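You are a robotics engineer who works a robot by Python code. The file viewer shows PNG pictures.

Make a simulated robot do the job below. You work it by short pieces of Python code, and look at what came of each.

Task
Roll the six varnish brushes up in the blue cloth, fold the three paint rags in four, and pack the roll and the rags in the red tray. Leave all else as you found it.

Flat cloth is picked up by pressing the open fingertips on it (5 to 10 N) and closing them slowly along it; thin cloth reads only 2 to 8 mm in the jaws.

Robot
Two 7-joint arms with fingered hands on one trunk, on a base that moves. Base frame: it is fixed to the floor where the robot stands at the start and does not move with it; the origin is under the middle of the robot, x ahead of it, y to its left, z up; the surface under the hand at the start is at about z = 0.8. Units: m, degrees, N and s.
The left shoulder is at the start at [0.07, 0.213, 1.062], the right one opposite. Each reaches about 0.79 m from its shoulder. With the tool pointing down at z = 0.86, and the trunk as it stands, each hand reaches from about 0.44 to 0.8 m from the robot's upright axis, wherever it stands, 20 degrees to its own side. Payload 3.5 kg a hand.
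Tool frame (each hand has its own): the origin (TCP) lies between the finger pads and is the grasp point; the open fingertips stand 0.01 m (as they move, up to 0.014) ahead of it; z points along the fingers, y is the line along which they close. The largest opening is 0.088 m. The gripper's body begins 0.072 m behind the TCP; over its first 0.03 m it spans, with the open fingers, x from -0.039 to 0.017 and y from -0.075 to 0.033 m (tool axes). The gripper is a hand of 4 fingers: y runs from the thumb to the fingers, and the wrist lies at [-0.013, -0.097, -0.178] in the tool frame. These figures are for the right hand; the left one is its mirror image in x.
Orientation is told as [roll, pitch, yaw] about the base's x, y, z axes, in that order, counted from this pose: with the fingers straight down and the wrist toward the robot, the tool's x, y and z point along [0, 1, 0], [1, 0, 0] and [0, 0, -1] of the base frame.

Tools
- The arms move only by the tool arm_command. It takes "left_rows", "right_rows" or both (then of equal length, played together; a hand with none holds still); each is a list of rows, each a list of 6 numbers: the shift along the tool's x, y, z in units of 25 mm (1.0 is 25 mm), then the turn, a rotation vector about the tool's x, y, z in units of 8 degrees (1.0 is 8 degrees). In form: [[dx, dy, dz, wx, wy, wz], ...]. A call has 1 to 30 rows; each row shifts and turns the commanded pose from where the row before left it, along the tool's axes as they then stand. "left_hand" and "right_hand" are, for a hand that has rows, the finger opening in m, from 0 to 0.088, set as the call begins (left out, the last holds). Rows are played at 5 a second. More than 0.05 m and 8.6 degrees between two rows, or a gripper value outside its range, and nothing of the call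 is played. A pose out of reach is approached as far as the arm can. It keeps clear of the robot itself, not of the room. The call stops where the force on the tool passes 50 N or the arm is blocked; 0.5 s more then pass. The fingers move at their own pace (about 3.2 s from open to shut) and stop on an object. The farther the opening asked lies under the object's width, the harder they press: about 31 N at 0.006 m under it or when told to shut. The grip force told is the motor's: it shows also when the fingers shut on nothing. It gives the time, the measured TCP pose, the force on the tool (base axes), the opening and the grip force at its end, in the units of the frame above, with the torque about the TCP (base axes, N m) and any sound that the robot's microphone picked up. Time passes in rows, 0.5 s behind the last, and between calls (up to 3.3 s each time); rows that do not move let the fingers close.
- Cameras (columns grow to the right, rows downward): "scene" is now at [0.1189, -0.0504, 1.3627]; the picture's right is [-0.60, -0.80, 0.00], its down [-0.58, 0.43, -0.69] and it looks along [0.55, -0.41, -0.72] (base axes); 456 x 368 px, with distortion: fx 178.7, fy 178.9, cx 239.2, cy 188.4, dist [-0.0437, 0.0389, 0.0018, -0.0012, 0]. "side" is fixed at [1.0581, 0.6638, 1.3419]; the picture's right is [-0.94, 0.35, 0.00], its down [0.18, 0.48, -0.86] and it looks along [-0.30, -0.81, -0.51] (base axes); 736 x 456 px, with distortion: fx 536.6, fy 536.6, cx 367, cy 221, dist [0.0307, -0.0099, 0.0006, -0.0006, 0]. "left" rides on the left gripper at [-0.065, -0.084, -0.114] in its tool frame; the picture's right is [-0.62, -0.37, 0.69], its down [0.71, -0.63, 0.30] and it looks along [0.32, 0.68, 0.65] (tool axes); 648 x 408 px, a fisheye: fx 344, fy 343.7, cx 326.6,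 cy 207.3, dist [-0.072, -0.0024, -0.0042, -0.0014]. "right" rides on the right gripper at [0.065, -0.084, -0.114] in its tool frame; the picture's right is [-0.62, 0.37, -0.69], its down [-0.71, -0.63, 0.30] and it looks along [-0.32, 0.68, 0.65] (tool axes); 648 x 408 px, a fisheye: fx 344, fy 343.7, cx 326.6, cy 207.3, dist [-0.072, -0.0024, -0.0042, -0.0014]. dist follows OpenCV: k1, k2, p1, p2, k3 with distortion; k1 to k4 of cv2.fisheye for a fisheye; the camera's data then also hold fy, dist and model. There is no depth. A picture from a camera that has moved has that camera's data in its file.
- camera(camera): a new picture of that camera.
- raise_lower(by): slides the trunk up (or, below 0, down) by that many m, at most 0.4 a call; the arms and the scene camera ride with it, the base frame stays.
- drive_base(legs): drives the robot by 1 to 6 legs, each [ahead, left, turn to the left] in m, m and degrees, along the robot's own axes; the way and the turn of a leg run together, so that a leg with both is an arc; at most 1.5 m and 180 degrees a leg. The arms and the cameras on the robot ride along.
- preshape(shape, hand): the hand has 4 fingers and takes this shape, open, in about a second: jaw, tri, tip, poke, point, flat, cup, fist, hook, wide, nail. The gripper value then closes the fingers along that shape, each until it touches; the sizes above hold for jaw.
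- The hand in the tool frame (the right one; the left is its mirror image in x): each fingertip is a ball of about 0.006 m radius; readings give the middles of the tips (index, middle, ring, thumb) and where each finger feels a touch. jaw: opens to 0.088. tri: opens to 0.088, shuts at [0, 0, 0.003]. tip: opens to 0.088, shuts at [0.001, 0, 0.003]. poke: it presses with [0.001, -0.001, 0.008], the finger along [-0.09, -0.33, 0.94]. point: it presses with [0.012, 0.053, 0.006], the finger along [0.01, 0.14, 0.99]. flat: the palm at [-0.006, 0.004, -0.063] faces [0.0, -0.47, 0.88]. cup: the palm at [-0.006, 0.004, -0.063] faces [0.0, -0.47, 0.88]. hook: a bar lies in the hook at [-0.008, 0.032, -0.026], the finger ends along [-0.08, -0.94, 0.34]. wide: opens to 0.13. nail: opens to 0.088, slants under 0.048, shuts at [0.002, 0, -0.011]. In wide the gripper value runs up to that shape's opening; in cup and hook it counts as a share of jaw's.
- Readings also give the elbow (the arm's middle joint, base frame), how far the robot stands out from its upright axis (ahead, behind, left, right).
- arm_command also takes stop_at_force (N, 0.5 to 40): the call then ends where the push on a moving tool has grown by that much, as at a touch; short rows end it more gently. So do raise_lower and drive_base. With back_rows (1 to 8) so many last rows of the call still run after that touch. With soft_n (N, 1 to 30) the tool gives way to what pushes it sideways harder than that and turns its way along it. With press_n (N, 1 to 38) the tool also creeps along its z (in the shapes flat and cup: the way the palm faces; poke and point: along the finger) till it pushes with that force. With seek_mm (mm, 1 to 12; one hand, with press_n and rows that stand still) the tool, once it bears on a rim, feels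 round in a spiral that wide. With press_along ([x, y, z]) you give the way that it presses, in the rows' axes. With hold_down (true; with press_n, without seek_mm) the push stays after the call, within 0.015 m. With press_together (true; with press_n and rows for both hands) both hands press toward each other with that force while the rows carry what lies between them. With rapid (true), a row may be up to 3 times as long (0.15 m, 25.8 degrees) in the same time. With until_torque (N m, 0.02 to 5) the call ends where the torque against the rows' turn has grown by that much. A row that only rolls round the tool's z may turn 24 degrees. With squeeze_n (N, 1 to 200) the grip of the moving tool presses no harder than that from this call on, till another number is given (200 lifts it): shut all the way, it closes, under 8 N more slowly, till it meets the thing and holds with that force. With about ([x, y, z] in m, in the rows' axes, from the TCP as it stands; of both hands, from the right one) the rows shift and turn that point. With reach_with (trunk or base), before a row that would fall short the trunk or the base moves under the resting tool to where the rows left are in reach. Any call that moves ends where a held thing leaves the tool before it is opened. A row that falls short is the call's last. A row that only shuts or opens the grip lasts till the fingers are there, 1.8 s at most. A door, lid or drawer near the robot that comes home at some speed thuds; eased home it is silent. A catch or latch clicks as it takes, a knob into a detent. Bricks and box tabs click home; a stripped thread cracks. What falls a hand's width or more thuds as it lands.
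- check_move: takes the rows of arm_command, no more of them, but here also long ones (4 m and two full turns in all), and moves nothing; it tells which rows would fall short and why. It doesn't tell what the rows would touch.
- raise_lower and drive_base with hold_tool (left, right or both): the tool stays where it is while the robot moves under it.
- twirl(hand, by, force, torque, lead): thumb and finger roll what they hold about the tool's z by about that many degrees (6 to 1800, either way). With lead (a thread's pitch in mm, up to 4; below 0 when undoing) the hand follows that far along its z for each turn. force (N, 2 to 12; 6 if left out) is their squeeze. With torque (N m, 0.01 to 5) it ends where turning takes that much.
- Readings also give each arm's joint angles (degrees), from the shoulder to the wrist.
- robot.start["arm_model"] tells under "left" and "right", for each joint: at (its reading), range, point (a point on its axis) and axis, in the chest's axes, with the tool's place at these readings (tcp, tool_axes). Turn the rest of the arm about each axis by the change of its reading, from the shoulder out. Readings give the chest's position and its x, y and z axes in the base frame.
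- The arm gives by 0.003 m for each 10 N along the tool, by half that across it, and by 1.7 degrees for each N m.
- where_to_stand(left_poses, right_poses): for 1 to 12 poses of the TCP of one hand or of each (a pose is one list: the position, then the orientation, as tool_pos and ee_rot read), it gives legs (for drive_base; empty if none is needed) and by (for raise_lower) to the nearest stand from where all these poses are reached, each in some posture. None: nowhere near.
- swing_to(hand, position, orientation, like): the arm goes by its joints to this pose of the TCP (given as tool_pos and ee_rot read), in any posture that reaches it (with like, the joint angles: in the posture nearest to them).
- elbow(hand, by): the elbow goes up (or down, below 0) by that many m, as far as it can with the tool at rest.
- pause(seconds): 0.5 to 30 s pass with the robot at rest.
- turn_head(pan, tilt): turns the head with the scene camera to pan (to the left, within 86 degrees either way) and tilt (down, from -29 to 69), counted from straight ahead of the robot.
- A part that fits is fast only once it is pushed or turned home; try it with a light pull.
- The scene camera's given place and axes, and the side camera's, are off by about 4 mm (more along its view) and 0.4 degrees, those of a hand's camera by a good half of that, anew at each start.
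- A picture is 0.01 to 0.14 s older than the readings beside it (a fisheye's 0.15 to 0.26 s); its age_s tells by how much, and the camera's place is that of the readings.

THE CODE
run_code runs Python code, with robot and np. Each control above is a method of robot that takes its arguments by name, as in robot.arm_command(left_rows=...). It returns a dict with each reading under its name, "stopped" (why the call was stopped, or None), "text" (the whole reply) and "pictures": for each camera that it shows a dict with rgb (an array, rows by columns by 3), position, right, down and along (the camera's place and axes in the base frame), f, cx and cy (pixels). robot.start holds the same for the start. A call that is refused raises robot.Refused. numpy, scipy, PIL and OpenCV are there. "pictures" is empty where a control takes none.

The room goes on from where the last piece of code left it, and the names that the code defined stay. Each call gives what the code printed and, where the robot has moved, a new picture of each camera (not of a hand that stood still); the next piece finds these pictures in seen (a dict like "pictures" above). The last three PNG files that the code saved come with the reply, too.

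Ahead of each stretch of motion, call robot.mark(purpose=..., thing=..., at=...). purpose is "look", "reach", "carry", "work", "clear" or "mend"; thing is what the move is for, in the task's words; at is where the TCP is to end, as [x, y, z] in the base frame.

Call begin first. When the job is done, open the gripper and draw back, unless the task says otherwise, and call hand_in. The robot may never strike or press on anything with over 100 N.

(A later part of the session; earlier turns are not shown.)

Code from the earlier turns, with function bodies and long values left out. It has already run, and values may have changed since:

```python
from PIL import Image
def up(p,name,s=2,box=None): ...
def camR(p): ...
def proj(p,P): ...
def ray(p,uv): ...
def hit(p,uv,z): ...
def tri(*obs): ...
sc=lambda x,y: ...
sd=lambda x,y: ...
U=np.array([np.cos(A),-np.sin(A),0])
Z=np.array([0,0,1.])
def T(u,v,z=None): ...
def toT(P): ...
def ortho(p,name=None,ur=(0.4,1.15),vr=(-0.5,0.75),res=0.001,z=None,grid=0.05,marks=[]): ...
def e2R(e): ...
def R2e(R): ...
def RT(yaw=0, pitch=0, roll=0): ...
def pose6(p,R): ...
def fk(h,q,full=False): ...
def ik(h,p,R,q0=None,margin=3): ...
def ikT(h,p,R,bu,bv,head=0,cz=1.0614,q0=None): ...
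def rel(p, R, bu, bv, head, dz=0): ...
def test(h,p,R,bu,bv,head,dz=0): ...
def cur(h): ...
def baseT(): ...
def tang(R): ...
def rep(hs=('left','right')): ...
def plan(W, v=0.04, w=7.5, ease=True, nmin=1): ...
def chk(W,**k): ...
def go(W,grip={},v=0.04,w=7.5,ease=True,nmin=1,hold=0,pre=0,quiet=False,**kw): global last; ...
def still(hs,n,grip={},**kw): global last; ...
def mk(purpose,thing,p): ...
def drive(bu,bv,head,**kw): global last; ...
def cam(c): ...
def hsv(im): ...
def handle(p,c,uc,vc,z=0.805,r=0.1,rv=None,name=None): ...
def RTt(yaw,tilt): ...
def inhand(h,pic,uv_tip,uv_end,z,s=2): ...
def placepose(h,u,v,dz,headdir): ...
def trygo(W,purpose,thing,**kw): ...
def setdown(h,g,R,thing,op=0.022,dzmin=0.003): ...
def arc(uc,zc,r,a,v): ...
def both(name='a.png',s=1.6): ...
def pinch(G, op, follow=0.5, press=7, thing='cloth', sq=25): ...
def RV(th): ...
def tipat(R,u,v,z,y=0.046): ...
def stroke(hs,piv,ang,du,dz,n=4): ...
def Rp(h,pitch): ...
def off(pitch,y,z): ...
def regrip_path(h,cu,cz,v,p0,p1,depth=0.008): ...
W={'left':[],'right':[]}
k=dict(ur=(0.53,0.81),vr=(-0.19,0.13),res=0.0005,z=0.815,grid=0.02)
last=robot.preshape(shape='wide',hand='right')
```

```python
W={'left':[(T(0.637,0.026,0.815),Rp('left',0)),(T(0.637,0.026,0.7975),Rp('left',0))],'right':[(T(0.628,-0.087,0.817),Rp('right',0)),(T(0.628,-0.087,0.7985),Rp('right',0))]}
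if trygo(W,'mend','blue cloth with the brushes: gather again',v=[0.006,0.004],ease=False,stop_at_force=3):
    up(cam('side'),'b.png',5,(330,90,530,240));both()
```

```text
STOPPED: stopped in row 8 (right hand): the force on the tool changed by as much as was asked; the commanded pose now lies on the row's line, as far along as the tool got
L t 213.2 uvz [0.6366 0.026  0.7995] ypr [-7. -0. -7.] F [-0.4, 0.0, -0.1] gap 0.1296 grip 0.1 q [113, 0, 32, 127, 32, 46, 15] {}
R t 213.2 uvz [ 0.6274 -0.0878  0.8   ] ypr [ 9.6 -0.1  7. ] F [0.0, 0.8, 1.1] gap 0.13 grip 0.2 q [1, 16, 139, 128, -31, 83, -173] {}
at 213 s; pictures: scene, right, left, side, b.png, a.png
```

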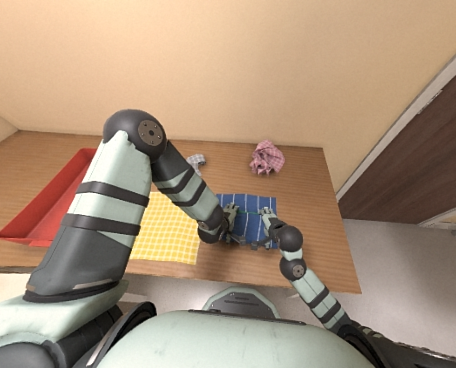

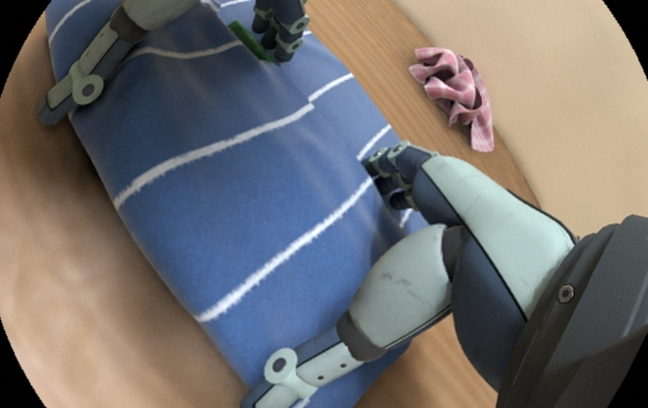

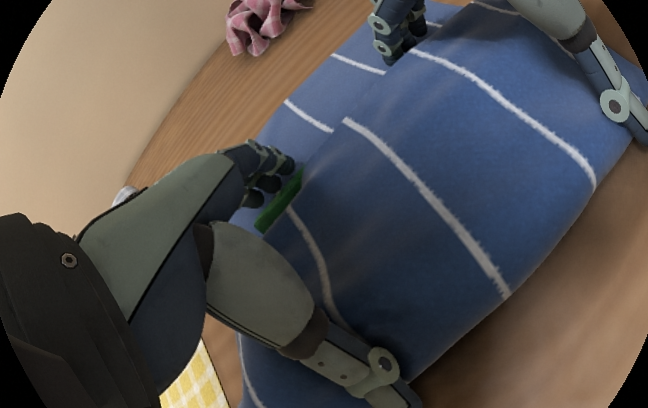

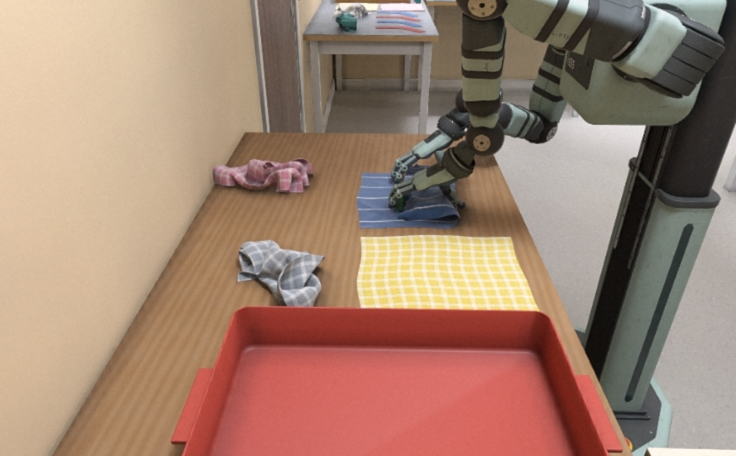

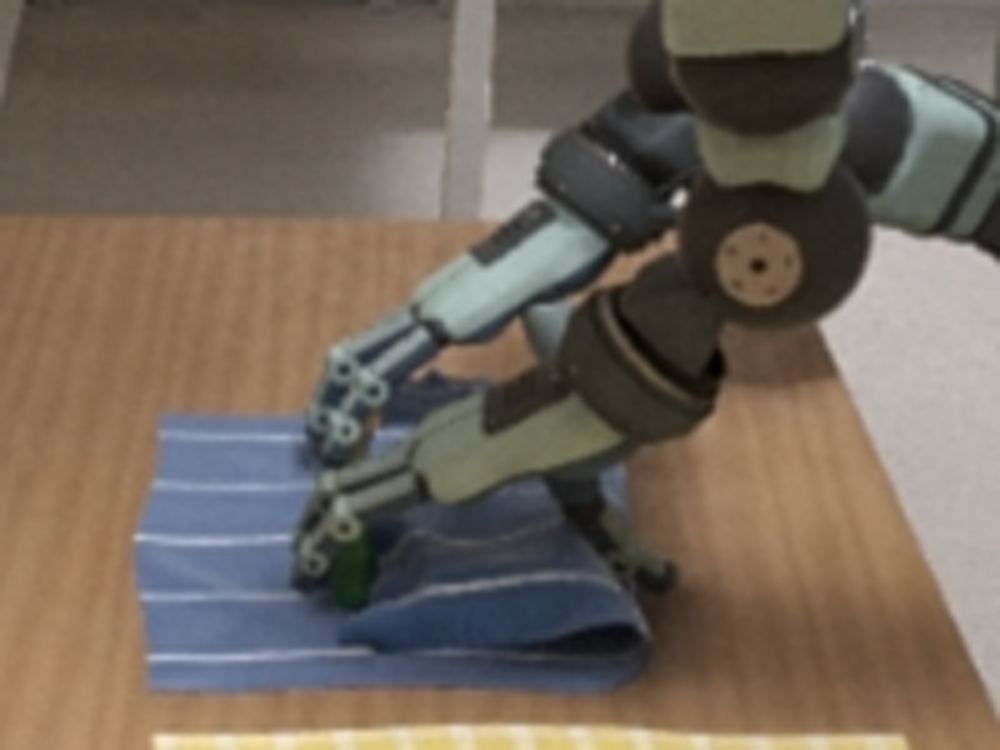

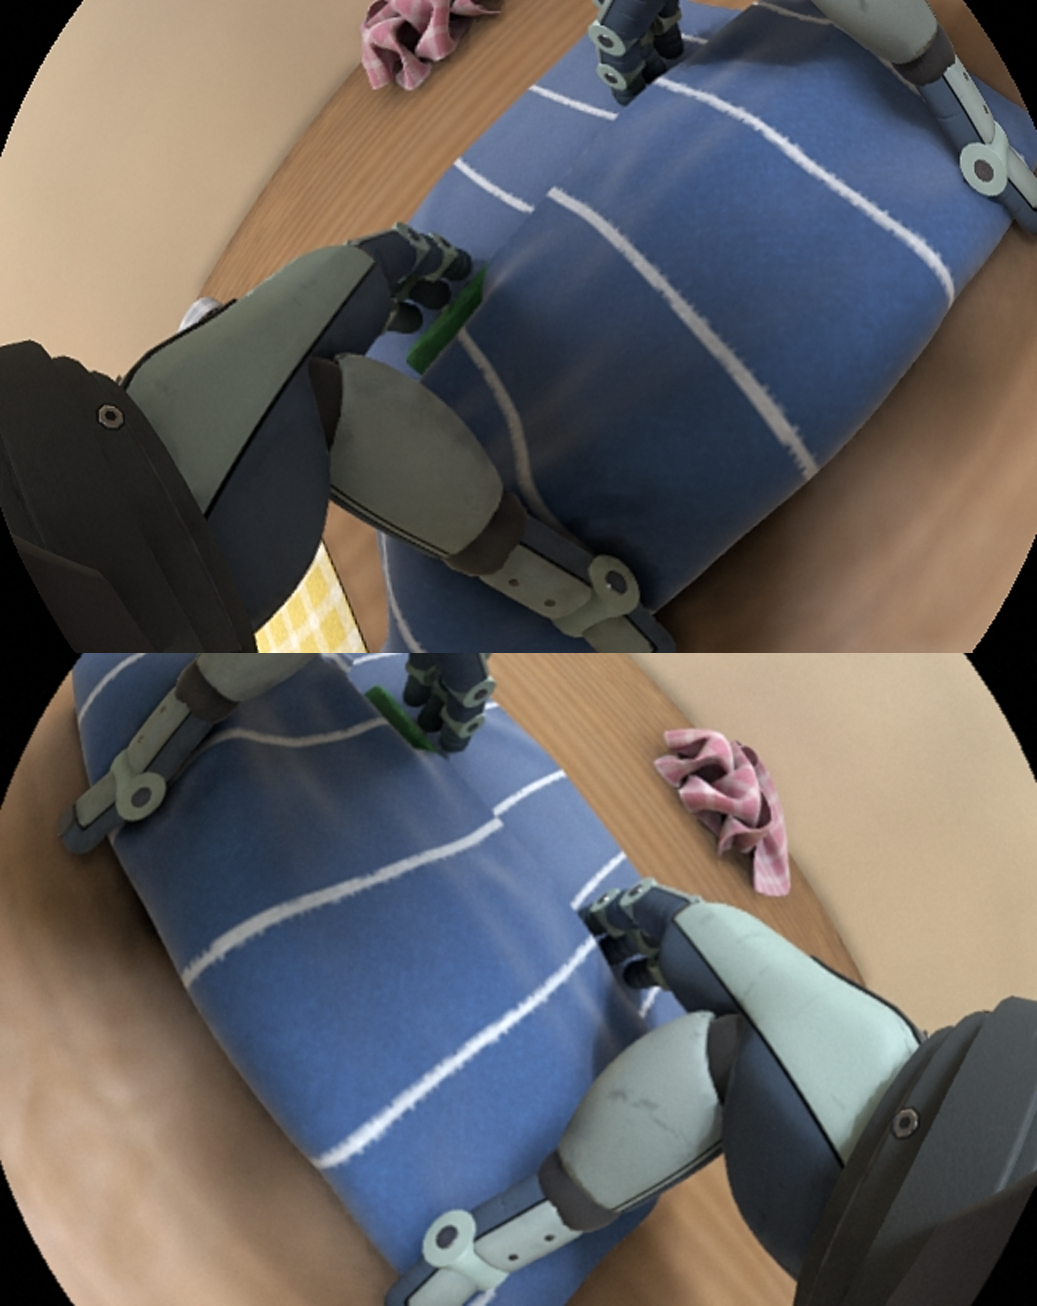

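```python
W={'left':[(T(0.631,0.026,0.8055),Rp('left',0)),(T(0.626,0.026,0.8098),Rp('left',0))],'right':[(T(0.625,-0.087,0.8065),Rp('right',0)),(T(0.622,-0.087,0.8108),Rp('right',0))]}
if trygo(W,'mend','blue cloth with the brushes: gather again',grip={'left':0.088,'right':0.088},nmin=6,hold=1,ease=False,squeeze_n=20):
    print(last['left_fingertips'],last['right_fingertips'])
    up(cam('side'),'b.png',5,(330,90,530,240));both()
```

```text
L t 215.0 uvz [0.6263 0.0265 0.8103] ypr [-6.9 -0.  -7. ] F [0.4, 0.0, 0.1] gap 0.0706 grip 4.5 q [115, -1, 33, 130, 35, 47, 20] {'left_touch': [[-0.0052, 0.0356, 0.0037], [0.0098, 0.0329, 0.0031], None, [0.0003, -0.0335, -0.0135]]}
R t 215.0 uvz [ 0.6222 -0.0869  0.8112] ypr [10.1 -0.   7. ] F [0.2, 0.8, 2.9] gap 0.0696 grip 9.2 q [3, 18, 136, 130, -30, 86, -170] {'right_touch': [[0.0054, 0.0395, 0.0025], [-0.0087, 0.0388, 0.0041], None, [0.0007, -0.028, 0.0031]]}
[[-0.0047, 0.0387, 0.0042], [0.0096, 0.0372, 0.0025], [0.0229, 0.0353, 0.0005], [0.0002, -0.0389, 0.0043]] [[0.0051, 0.0447, 0.0019], [-0.0095, 0.0415, 0.0038], [-0.0232, 0.048, 0.0], [0.0019, -0.0329, 0.0036]]
at 216 s; pictures: scene, right, left, side, b.png, a.png
```

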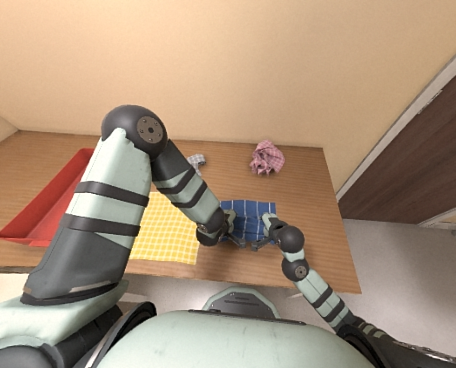

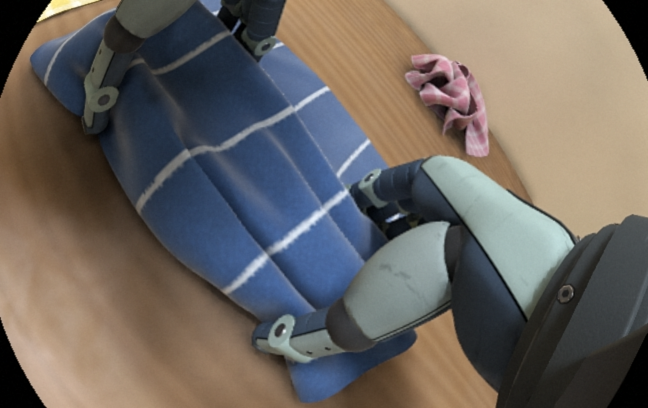

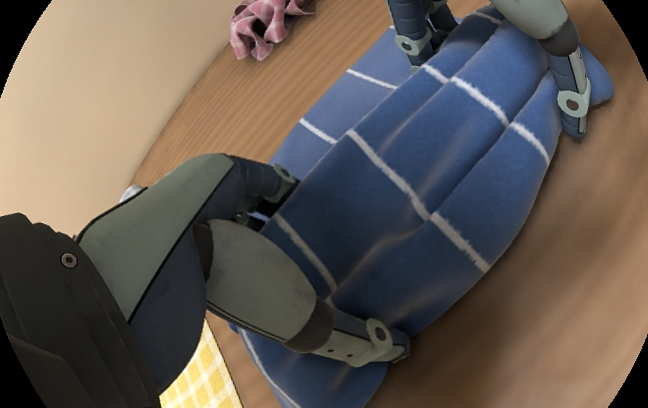

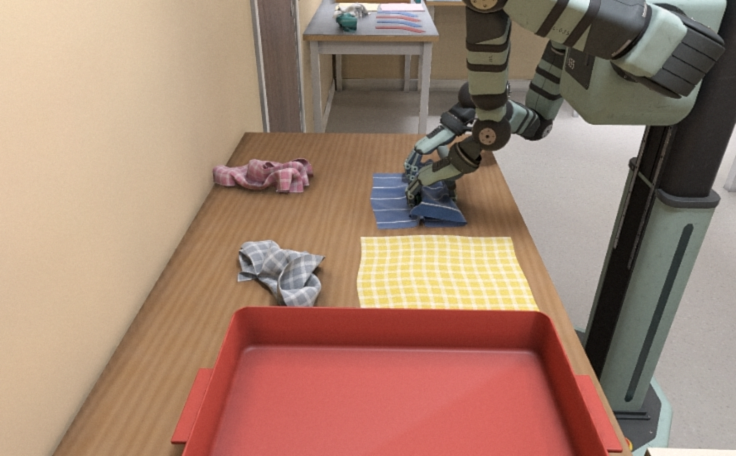

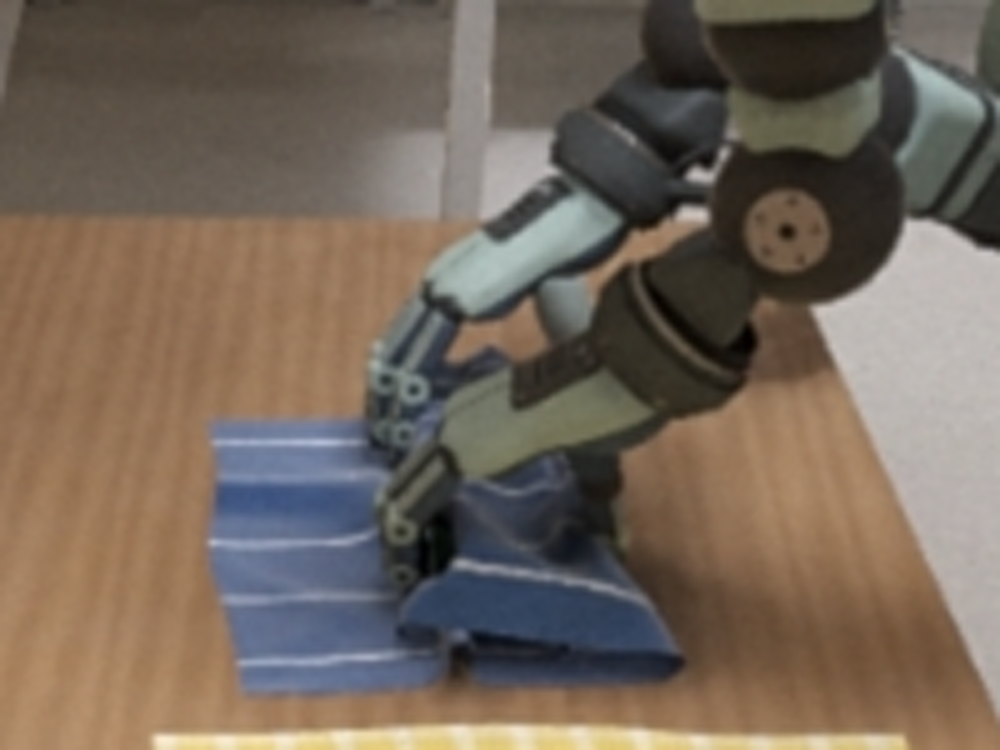

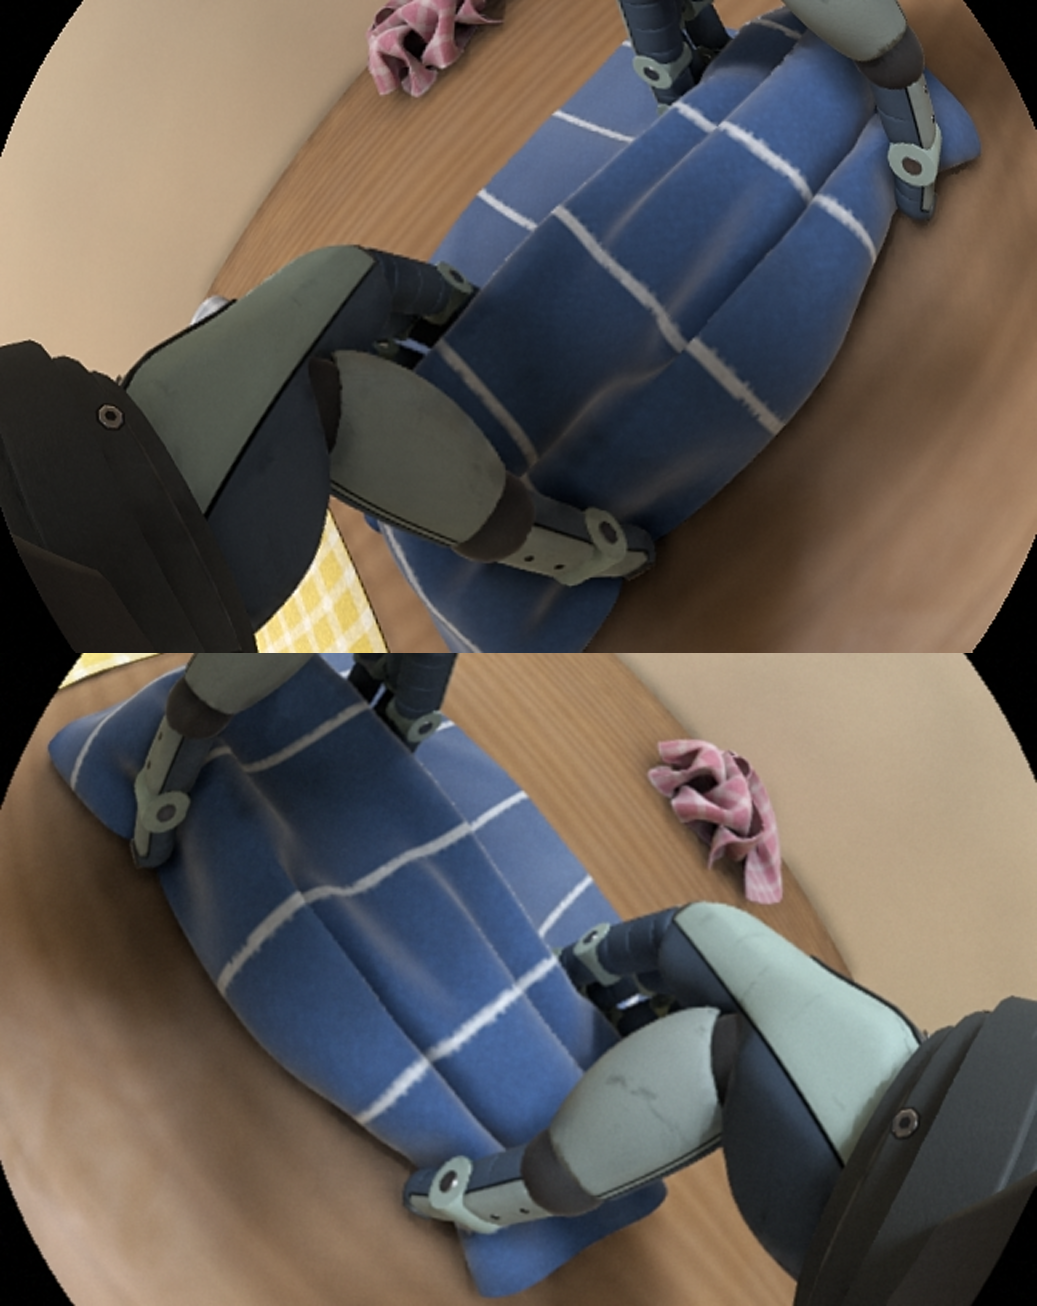

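```python
W={'left':[(T(0.619,0.0265,0.8115),Rp('left',0))],'right':[(T(0.617,-0.087,0.8125),Rp('right',0))]}
if trygo(W,'mend','blue cloth with the brushes: gather again',grip={'left':0.03,'right':0.03},nmin=5,hold=4,ease=False,squeeze_n=25):
    print(last['left_fingertips'],last['right_fingertips'])
    up(cam('side'),'b.png',5,(330,90,530,240));both()
```

```text
L t 217.9 uvz [0.6192 0.0258 0.8108] ypr [-7.   0.1 -6.9] F [-0.2, -0.3, -1.4] gap 0.0624 grip 25.0 q [115, -2, 33, 131, 37, 48, 23] {'left_touch': [[-0.0052, 0.0314, 0.0034], [0.0085, 0.0311, 0.0031], [0.023, 0.0291, -0.0005], [-0.0005, -0.0343, 0.0032]]}
R t 217.9 uvz [ 0.6178 -0.0871  0.8109] ypr [10. -0.  7.] F [0.3, 0.5, -0.5] gap 0.064 grip 24.8 q [4, 20, 135, 131, -30, 86, -167] {'right_touch': [[0.0058, 0.0335, 0.0036], [-0.009, 0.0311, 0.0038], [-0.0221, 0.0269, 0.0004], [0.0021, -0.0332, 0.002]]}
[[-0.0033, 0.0338, 0.0026], [0.0101, 0.0335, 0.003], [0.023, 0.0335, 0.0004], [-0.0007, -0.0374, 0.0031]] [[0.0062, 0.037, 0.003], [-0.0085, 0.0342, 0.0029], [-0.0234, 0.0313, 0.0001], [0.0024, -0.0386, 0.0035]]
at 219 s; pictures: scene, right, left, side, b.png, a.png
```

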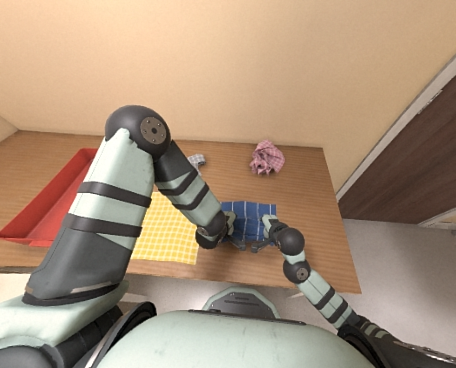

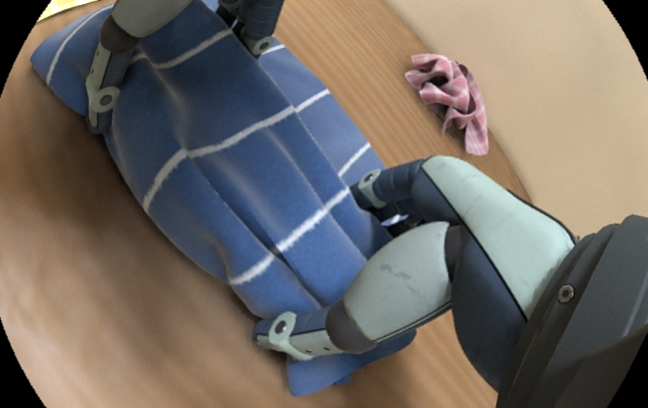

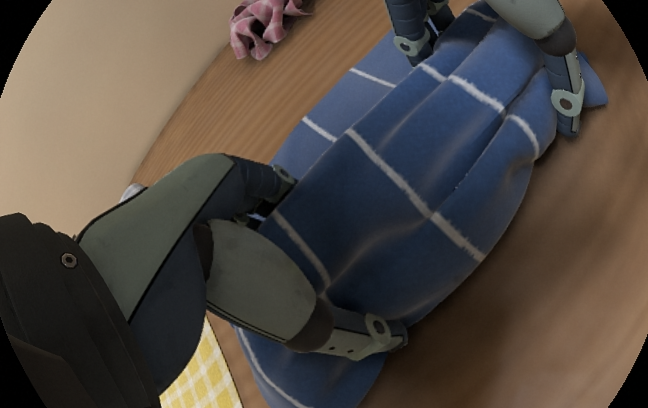

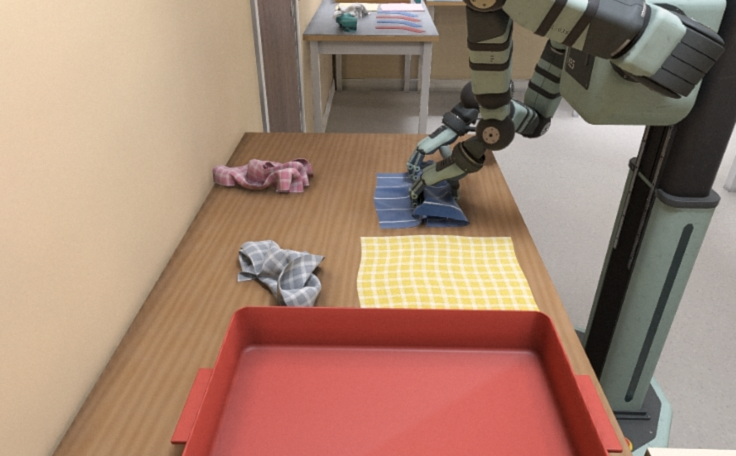

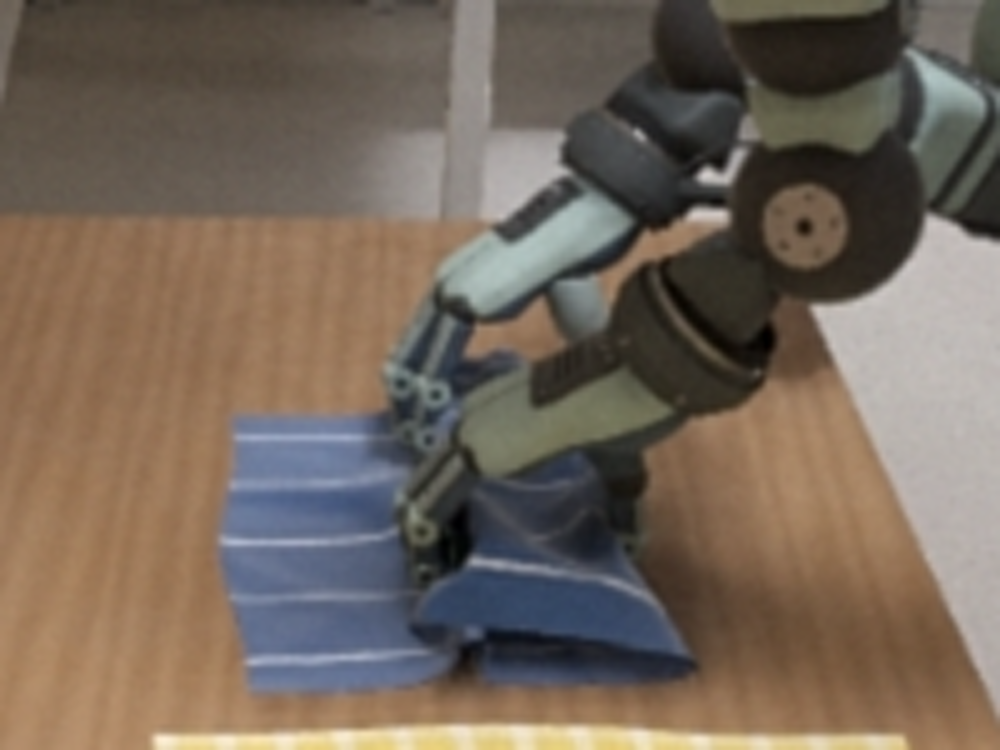

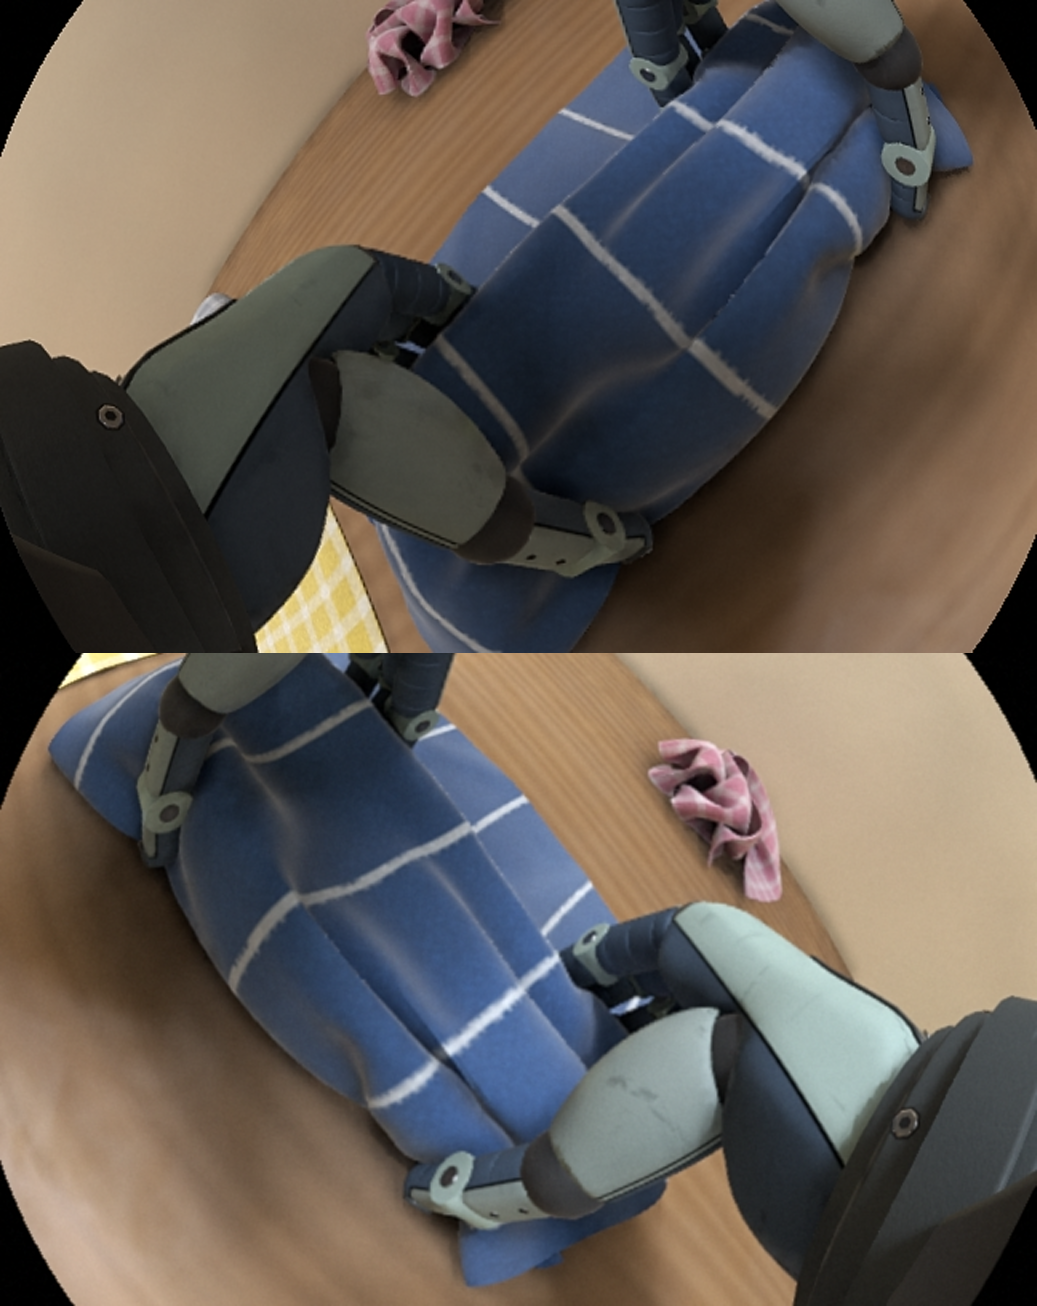

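```python
mk('clear','blue cloth with the brushes',T(0.63,0.04,0.88))
W={'left':[(T(0.622,0.026,0.85),Rp('left',0)),(T(0.63,0.05,0.885),Rp('left',-8))],'right':[(T(0.621,-0.087,0.85),Rp('right',0)),(T(0.625,-0.12,0.905),Rp('right',0))]}
go(W,grip={'left':0.11,'right':0.11},pre=3,v=[0.012,0.02])
last=robot.preshape(shape='jaw',hand='left');last=robot.preshape(shape='jaw',hand='right')
mk('reach','blue cloth: flap edge',T(0.625,-0.12,0.905))
last=robot.swing_to(hand='right',position=[float(x) for x in T(0.625,-0.12,0.905)],orientation=[float(x) for x in R2e(Rp('right',-10))],like=[120,18,47,130,42,24,3]);rep()
k=dict(ur=(0.53,0.79),vr=(-0.19,0.13),res=0.0005,z=0.825,grid=0.02)
Image.fromarray(np.vstack([np.hstack([ortho(cam('left'),**k),ortho(cam('right'),**k)]),np.hstack([ortho(cam('side'),**k),ortho(cam('scene'),**k)])])).save('a.png')
up(cam('side'),'b.png',7,(350,150,490,240))
```

```text
L t 222.4 uvz [0.6297 0.0493 0.8858] ypr [-7.3 -7.9 -8. ] F [-0.4, -0.8, -0.6] gap 0.1104 grip 0.1 q [131, 14, 36, 135, 31, 25, 9] {}
R t 222.4 uvz [ 0.6236 -0.1196  0.9056] ypr [10.   0.2  6.9] F [0.4, 0.6, -0.2] gap 0.1096 grip 0.0 q [11, 15, 147, 142, -26, 108, -172] {}
L t 229.0 uvz [0.6297 0.0493 0.8855] ypr [-7.3 -7.9 -8. ] F [-0.4, 0.0, -0.9] gap 0.087 grip 0.0 q [131, 13, 36, 135, 31, 25, 10] {}
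R t 229.0 uvz [ 0.6253 -0.1201  0.9048] ypr [10.4 -9.9  8.9] F [-0.2, 1.1, 0.3] gap 0.08 grip 0.2 q [128, 26, 45, 135, 40, 19, 0] {}
at 231 s; pictures: scene, right, left, side, a.png, b.png
```

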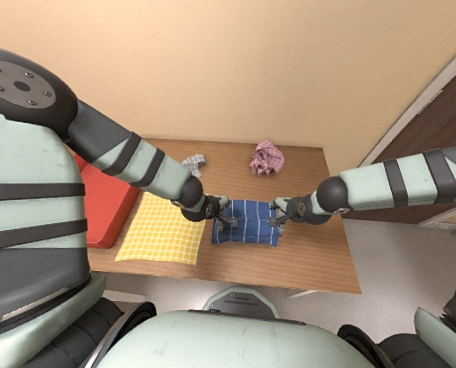

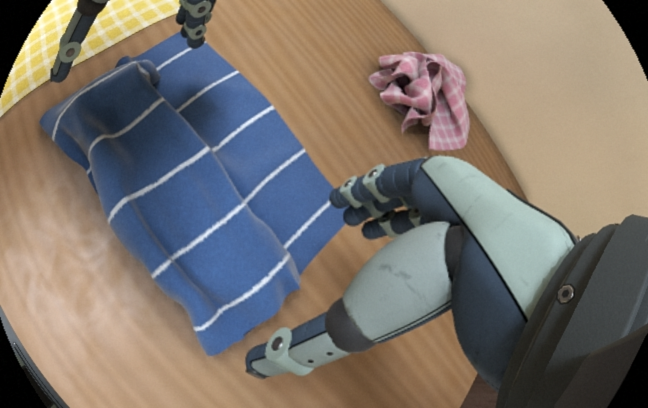

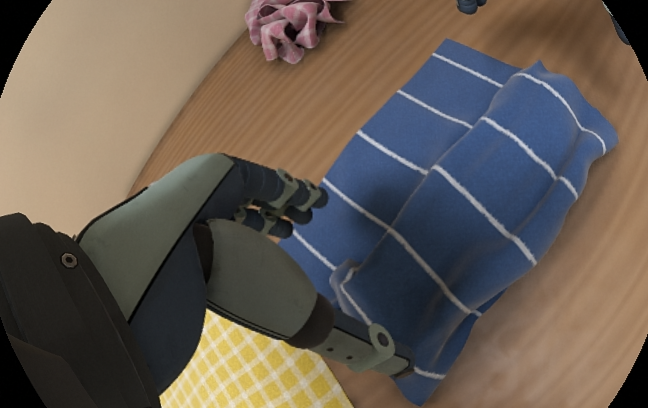

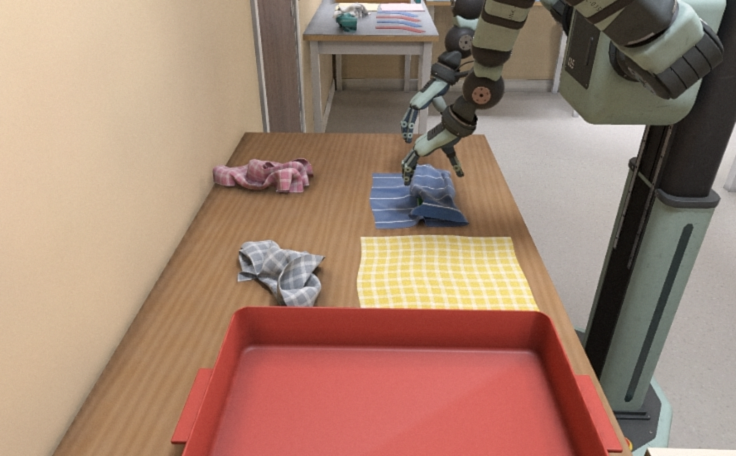

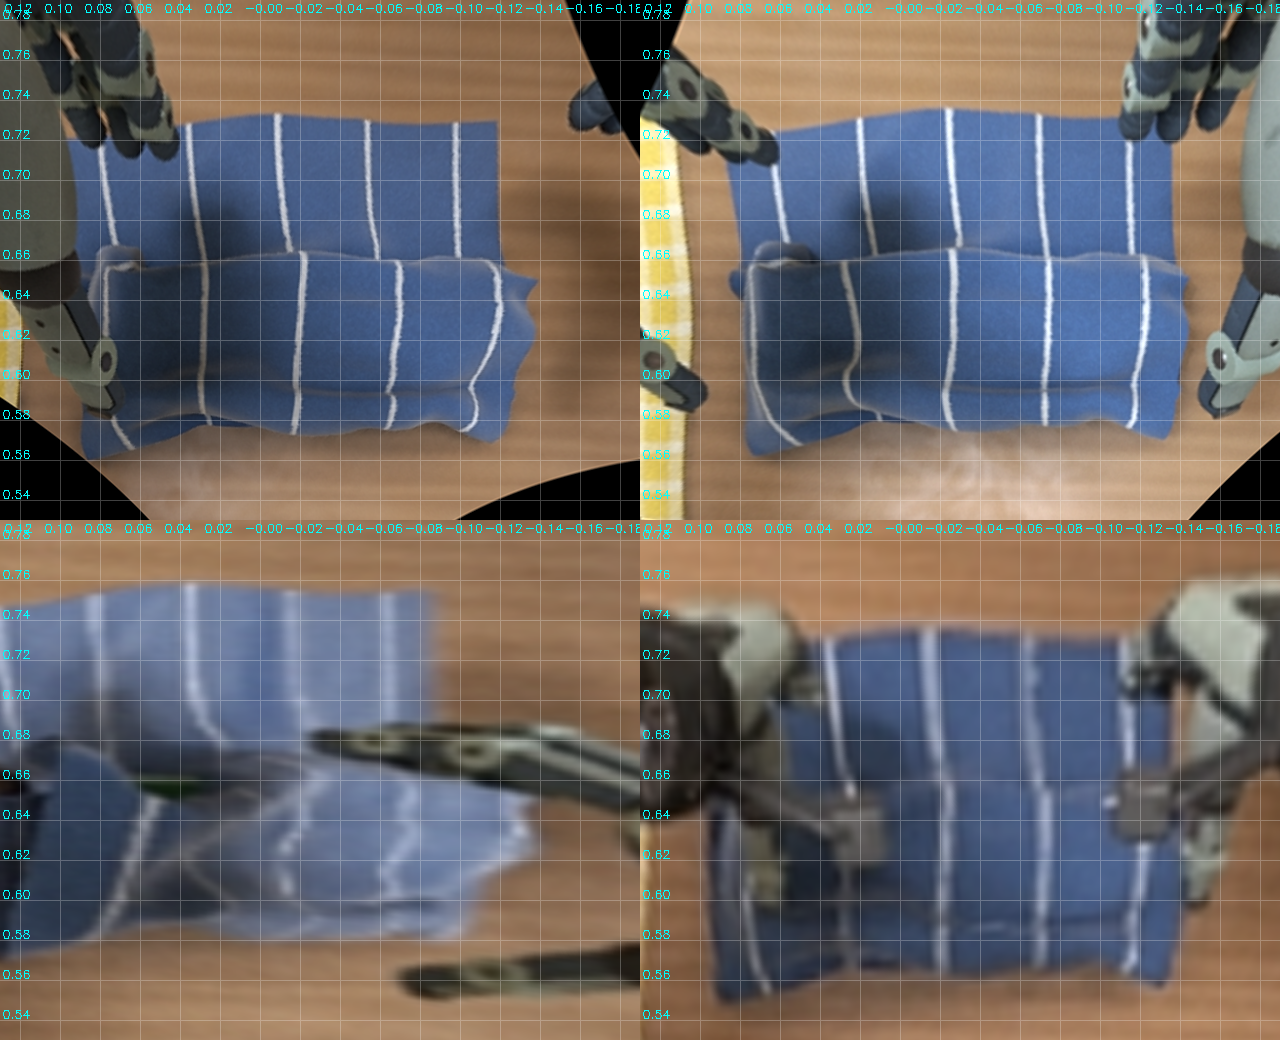

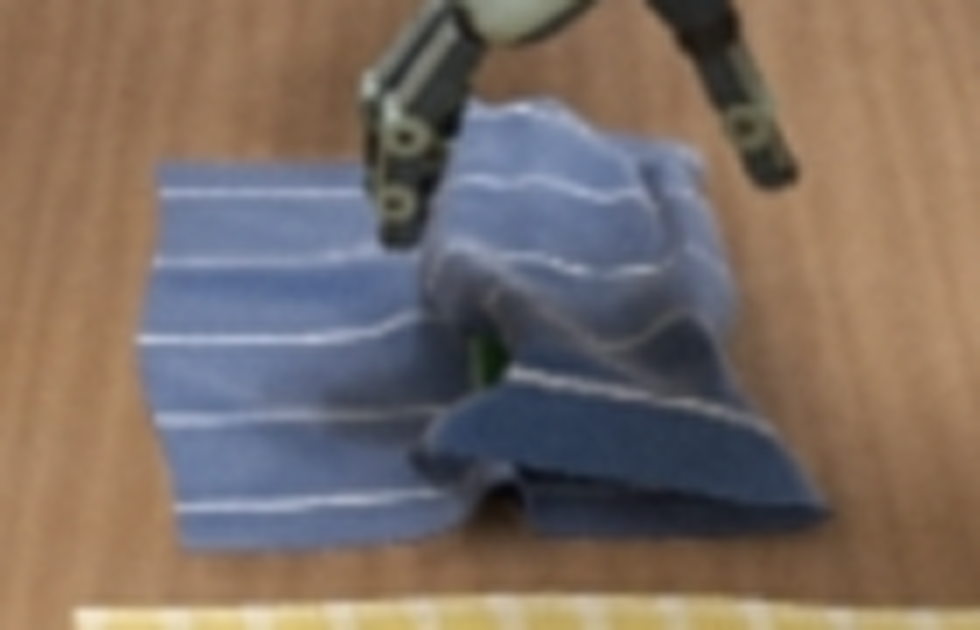

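```python
Rl=Rp('left',-12);Rr=Rp('right',-12)
gl=tipat(Rl,0.638,0.020,0.849,0.049);gr=tipat(Rr,0.638,-0.078,0.849,0.047)
W={'left':[(gl+Z*0.012,Rl),(gl,Rl)],'right':[(gr+Z*0.016,Rr),(gr,Rr)]}
if trygo(W,'work','blue cloth: draw the flap snug',v=[0.015,0.008]):
    go({'left':[(gl-Z*0.02,Rl)],'right':[(gr-Z*0.02,Rr)]},v=0.003,ease=False,stop_at_force=1.5)
    still(['left','right'],5,press_n=2.2,hold_down=True)
    up(cam('side'),'b.png',7,(350,150,490,240));both()
```

```text
L t 234.3 uvz [0.5905 0.0264 0.859 ] ypr [ -7.  -12.   -8.4] F [-0.2, -0.2, -0.7] gap 0.087 grip 0.0 q [127, 6, 39, 136, 33, 27, 19] {}
R t 234.3 uvz [ 0.5929 -0.086   0.8584] ypr [ 10.1 -11.9   9.1] F [-0.1, 0.5, 0.4] gap 0.08 grip 0.1 q [120, 15, 46, 135, 41, 27, 11] {}
STOPPED: stopped in row 6 (right hand): the force on the tool changed by as much as was asked; the commanded pose now lies on the row's line, as far along as the tool got
L t 236.2 uvz [0.5908 0.0257 0.8464] ypr [ -7.  -12.   -8.4] F [-0.3, 0.0, -0.8] gap 0.087 grip 0.0 q [124, 5, 38, 135, 33, 29, 19] {}
R t 236.2 uvz [ 0.5934 -0.086   0.8469] ypr [ 10.1 -11.9   9.1] F [-0.2, 0.9, 0.5] gap 0.08 grip 0.0 q [118, 14, 45, 134, 40, 29, 9] {}
L t 237.6 uvz [0.5892 0.0253 0.841 ] ypr [ -7.  -11.9  -8.4] F [0.1, -0.1, 0.1] gap 0.087 grip 0.1 q [123, 4, 37, 135, 33, 30, 19] {}
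R t 237.6 uvz [ 0.5932 -0.0858  0.8464] ypr [ 10.  -11.7   9. ] F [-0.4, 0.3, 2.5] gap 0.08 grip 0.1 q [118, 14, 45, 134, 40, 30, 10] {'right_touch': [None, [-0.0122, 0.0533, 0.0093], None, None]}
at 239 s; pictures: scene, right, left, side, b.png, a.png
```

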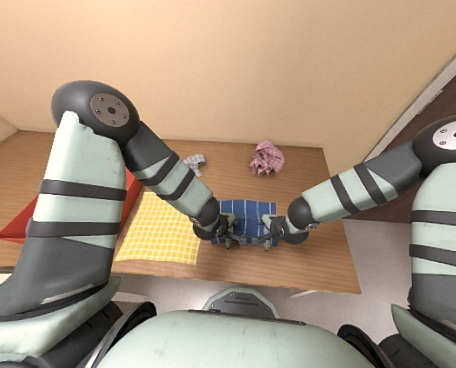

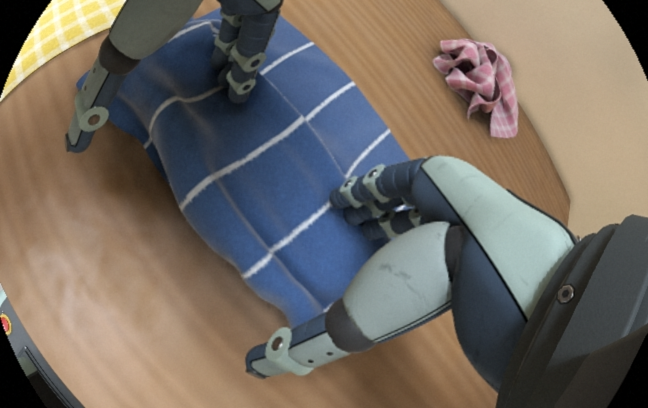

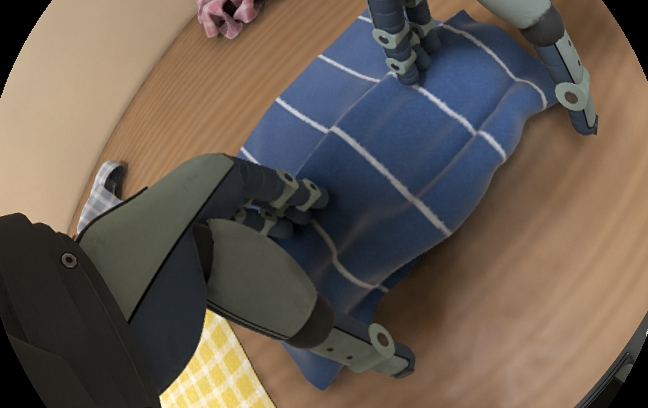

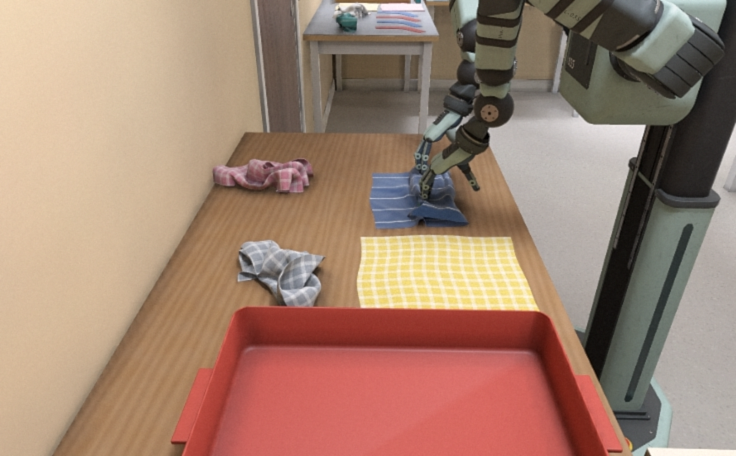

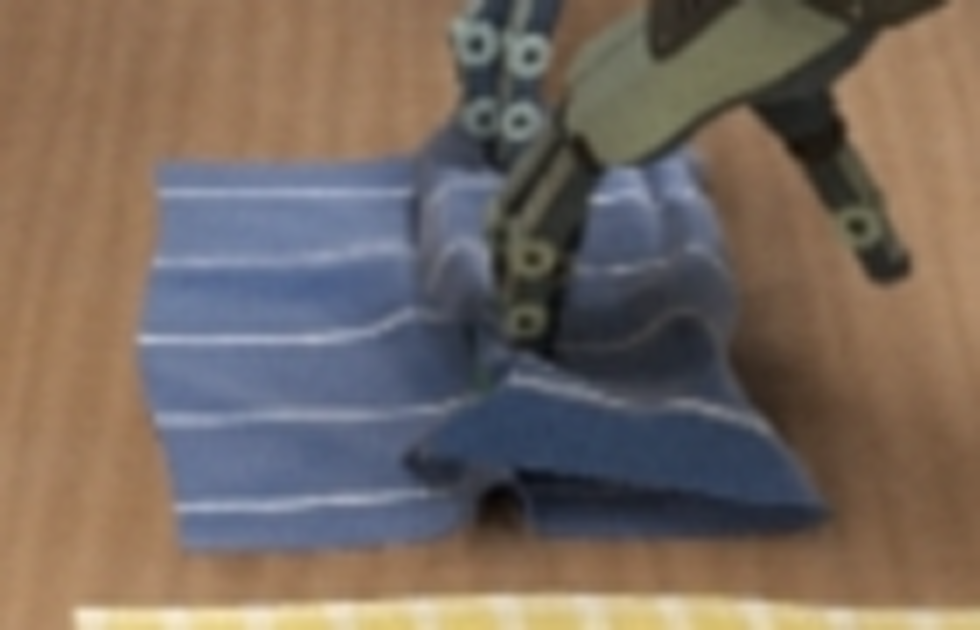

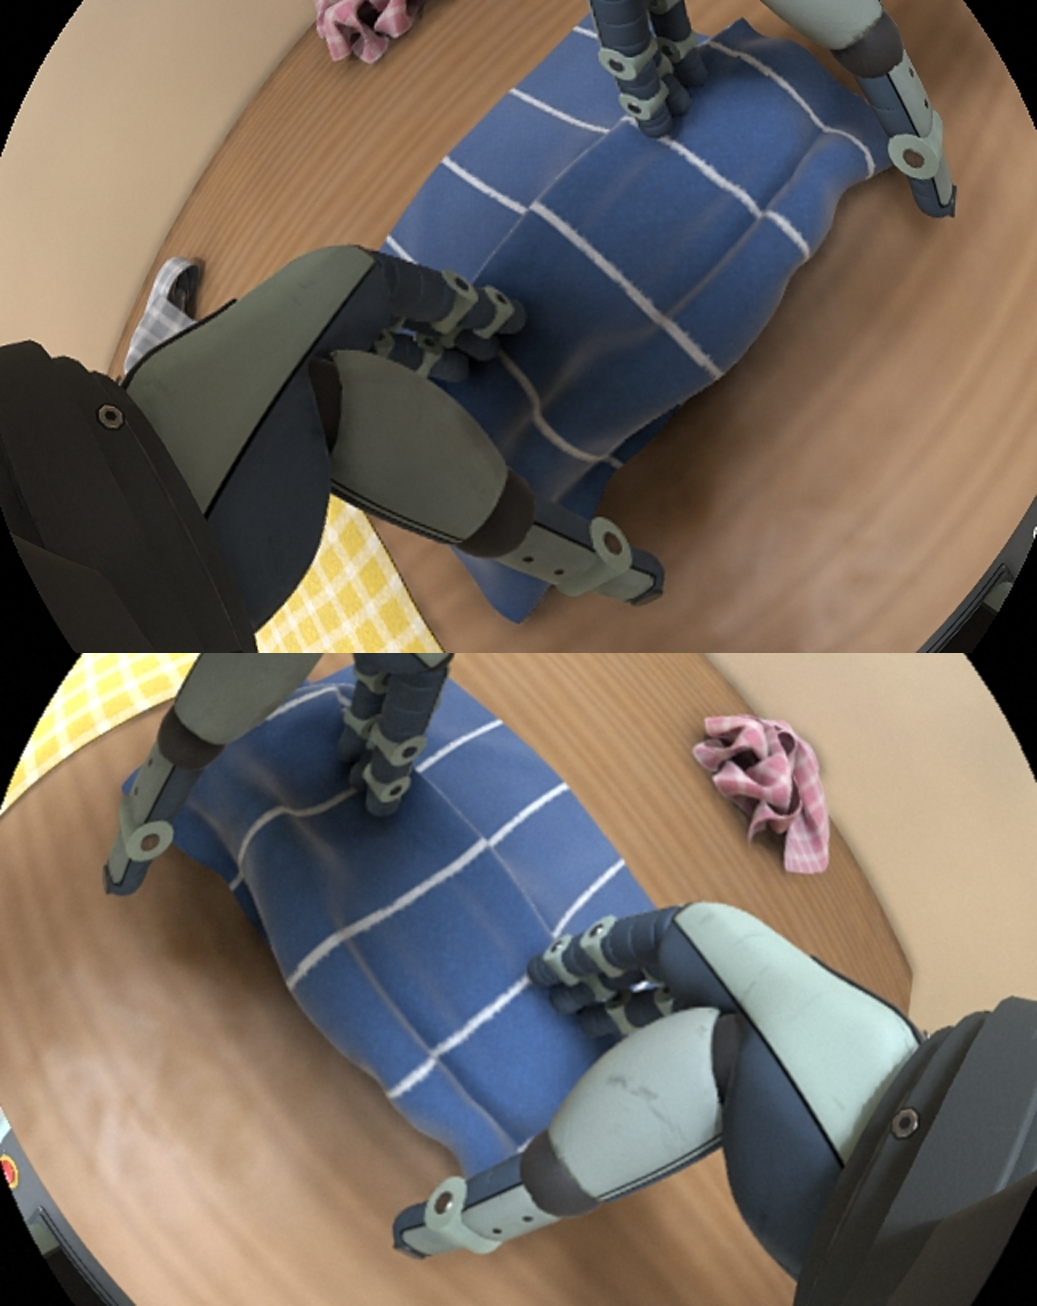

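```python
pl_,Rl=cur('left');pr_,Rr=cur('right')
go({'left':[(pl_+U*0.020-Z*0.0005,Rl),(pl_+U*0.030-Z*0.010,Rl)],'right':[(pr_+U*0.020-Z*0.000,Rr),(pr_+U*0.030-Z*0.013,Rr)]},v=0.004,ease=False,stop_at_force=6)
up(cam('side'),'b.png',7,(350,150,490,240));both()
```

```text
STOPPED: stopped in row 9 (left hand): the force on the tool changed by as much as was asked; the commanded pose now lies on the row's line, as far along as the tool got
L t 243.0 uvz [0.6132 0.0249 0.8354] ypr [ -6.9 -11.5  -8.4] F [0.2, -0.6, -0.5] gap 0.0872 grip 0.1 q [122, 5, 36, 130, 30, 28, 14] {}
R t 243.0 uvz [ 0.6184 -0.0859  0.8445] ypr [ 10.  -11.4   9. ] F [-0.4, 0.8, 0.2] gap 0.08 grip 0.1 q [117, 15, 44, 129, 38, 27, 4] {}
at 244 s; pictures: scene, right, left, side, b.png, a.png
```

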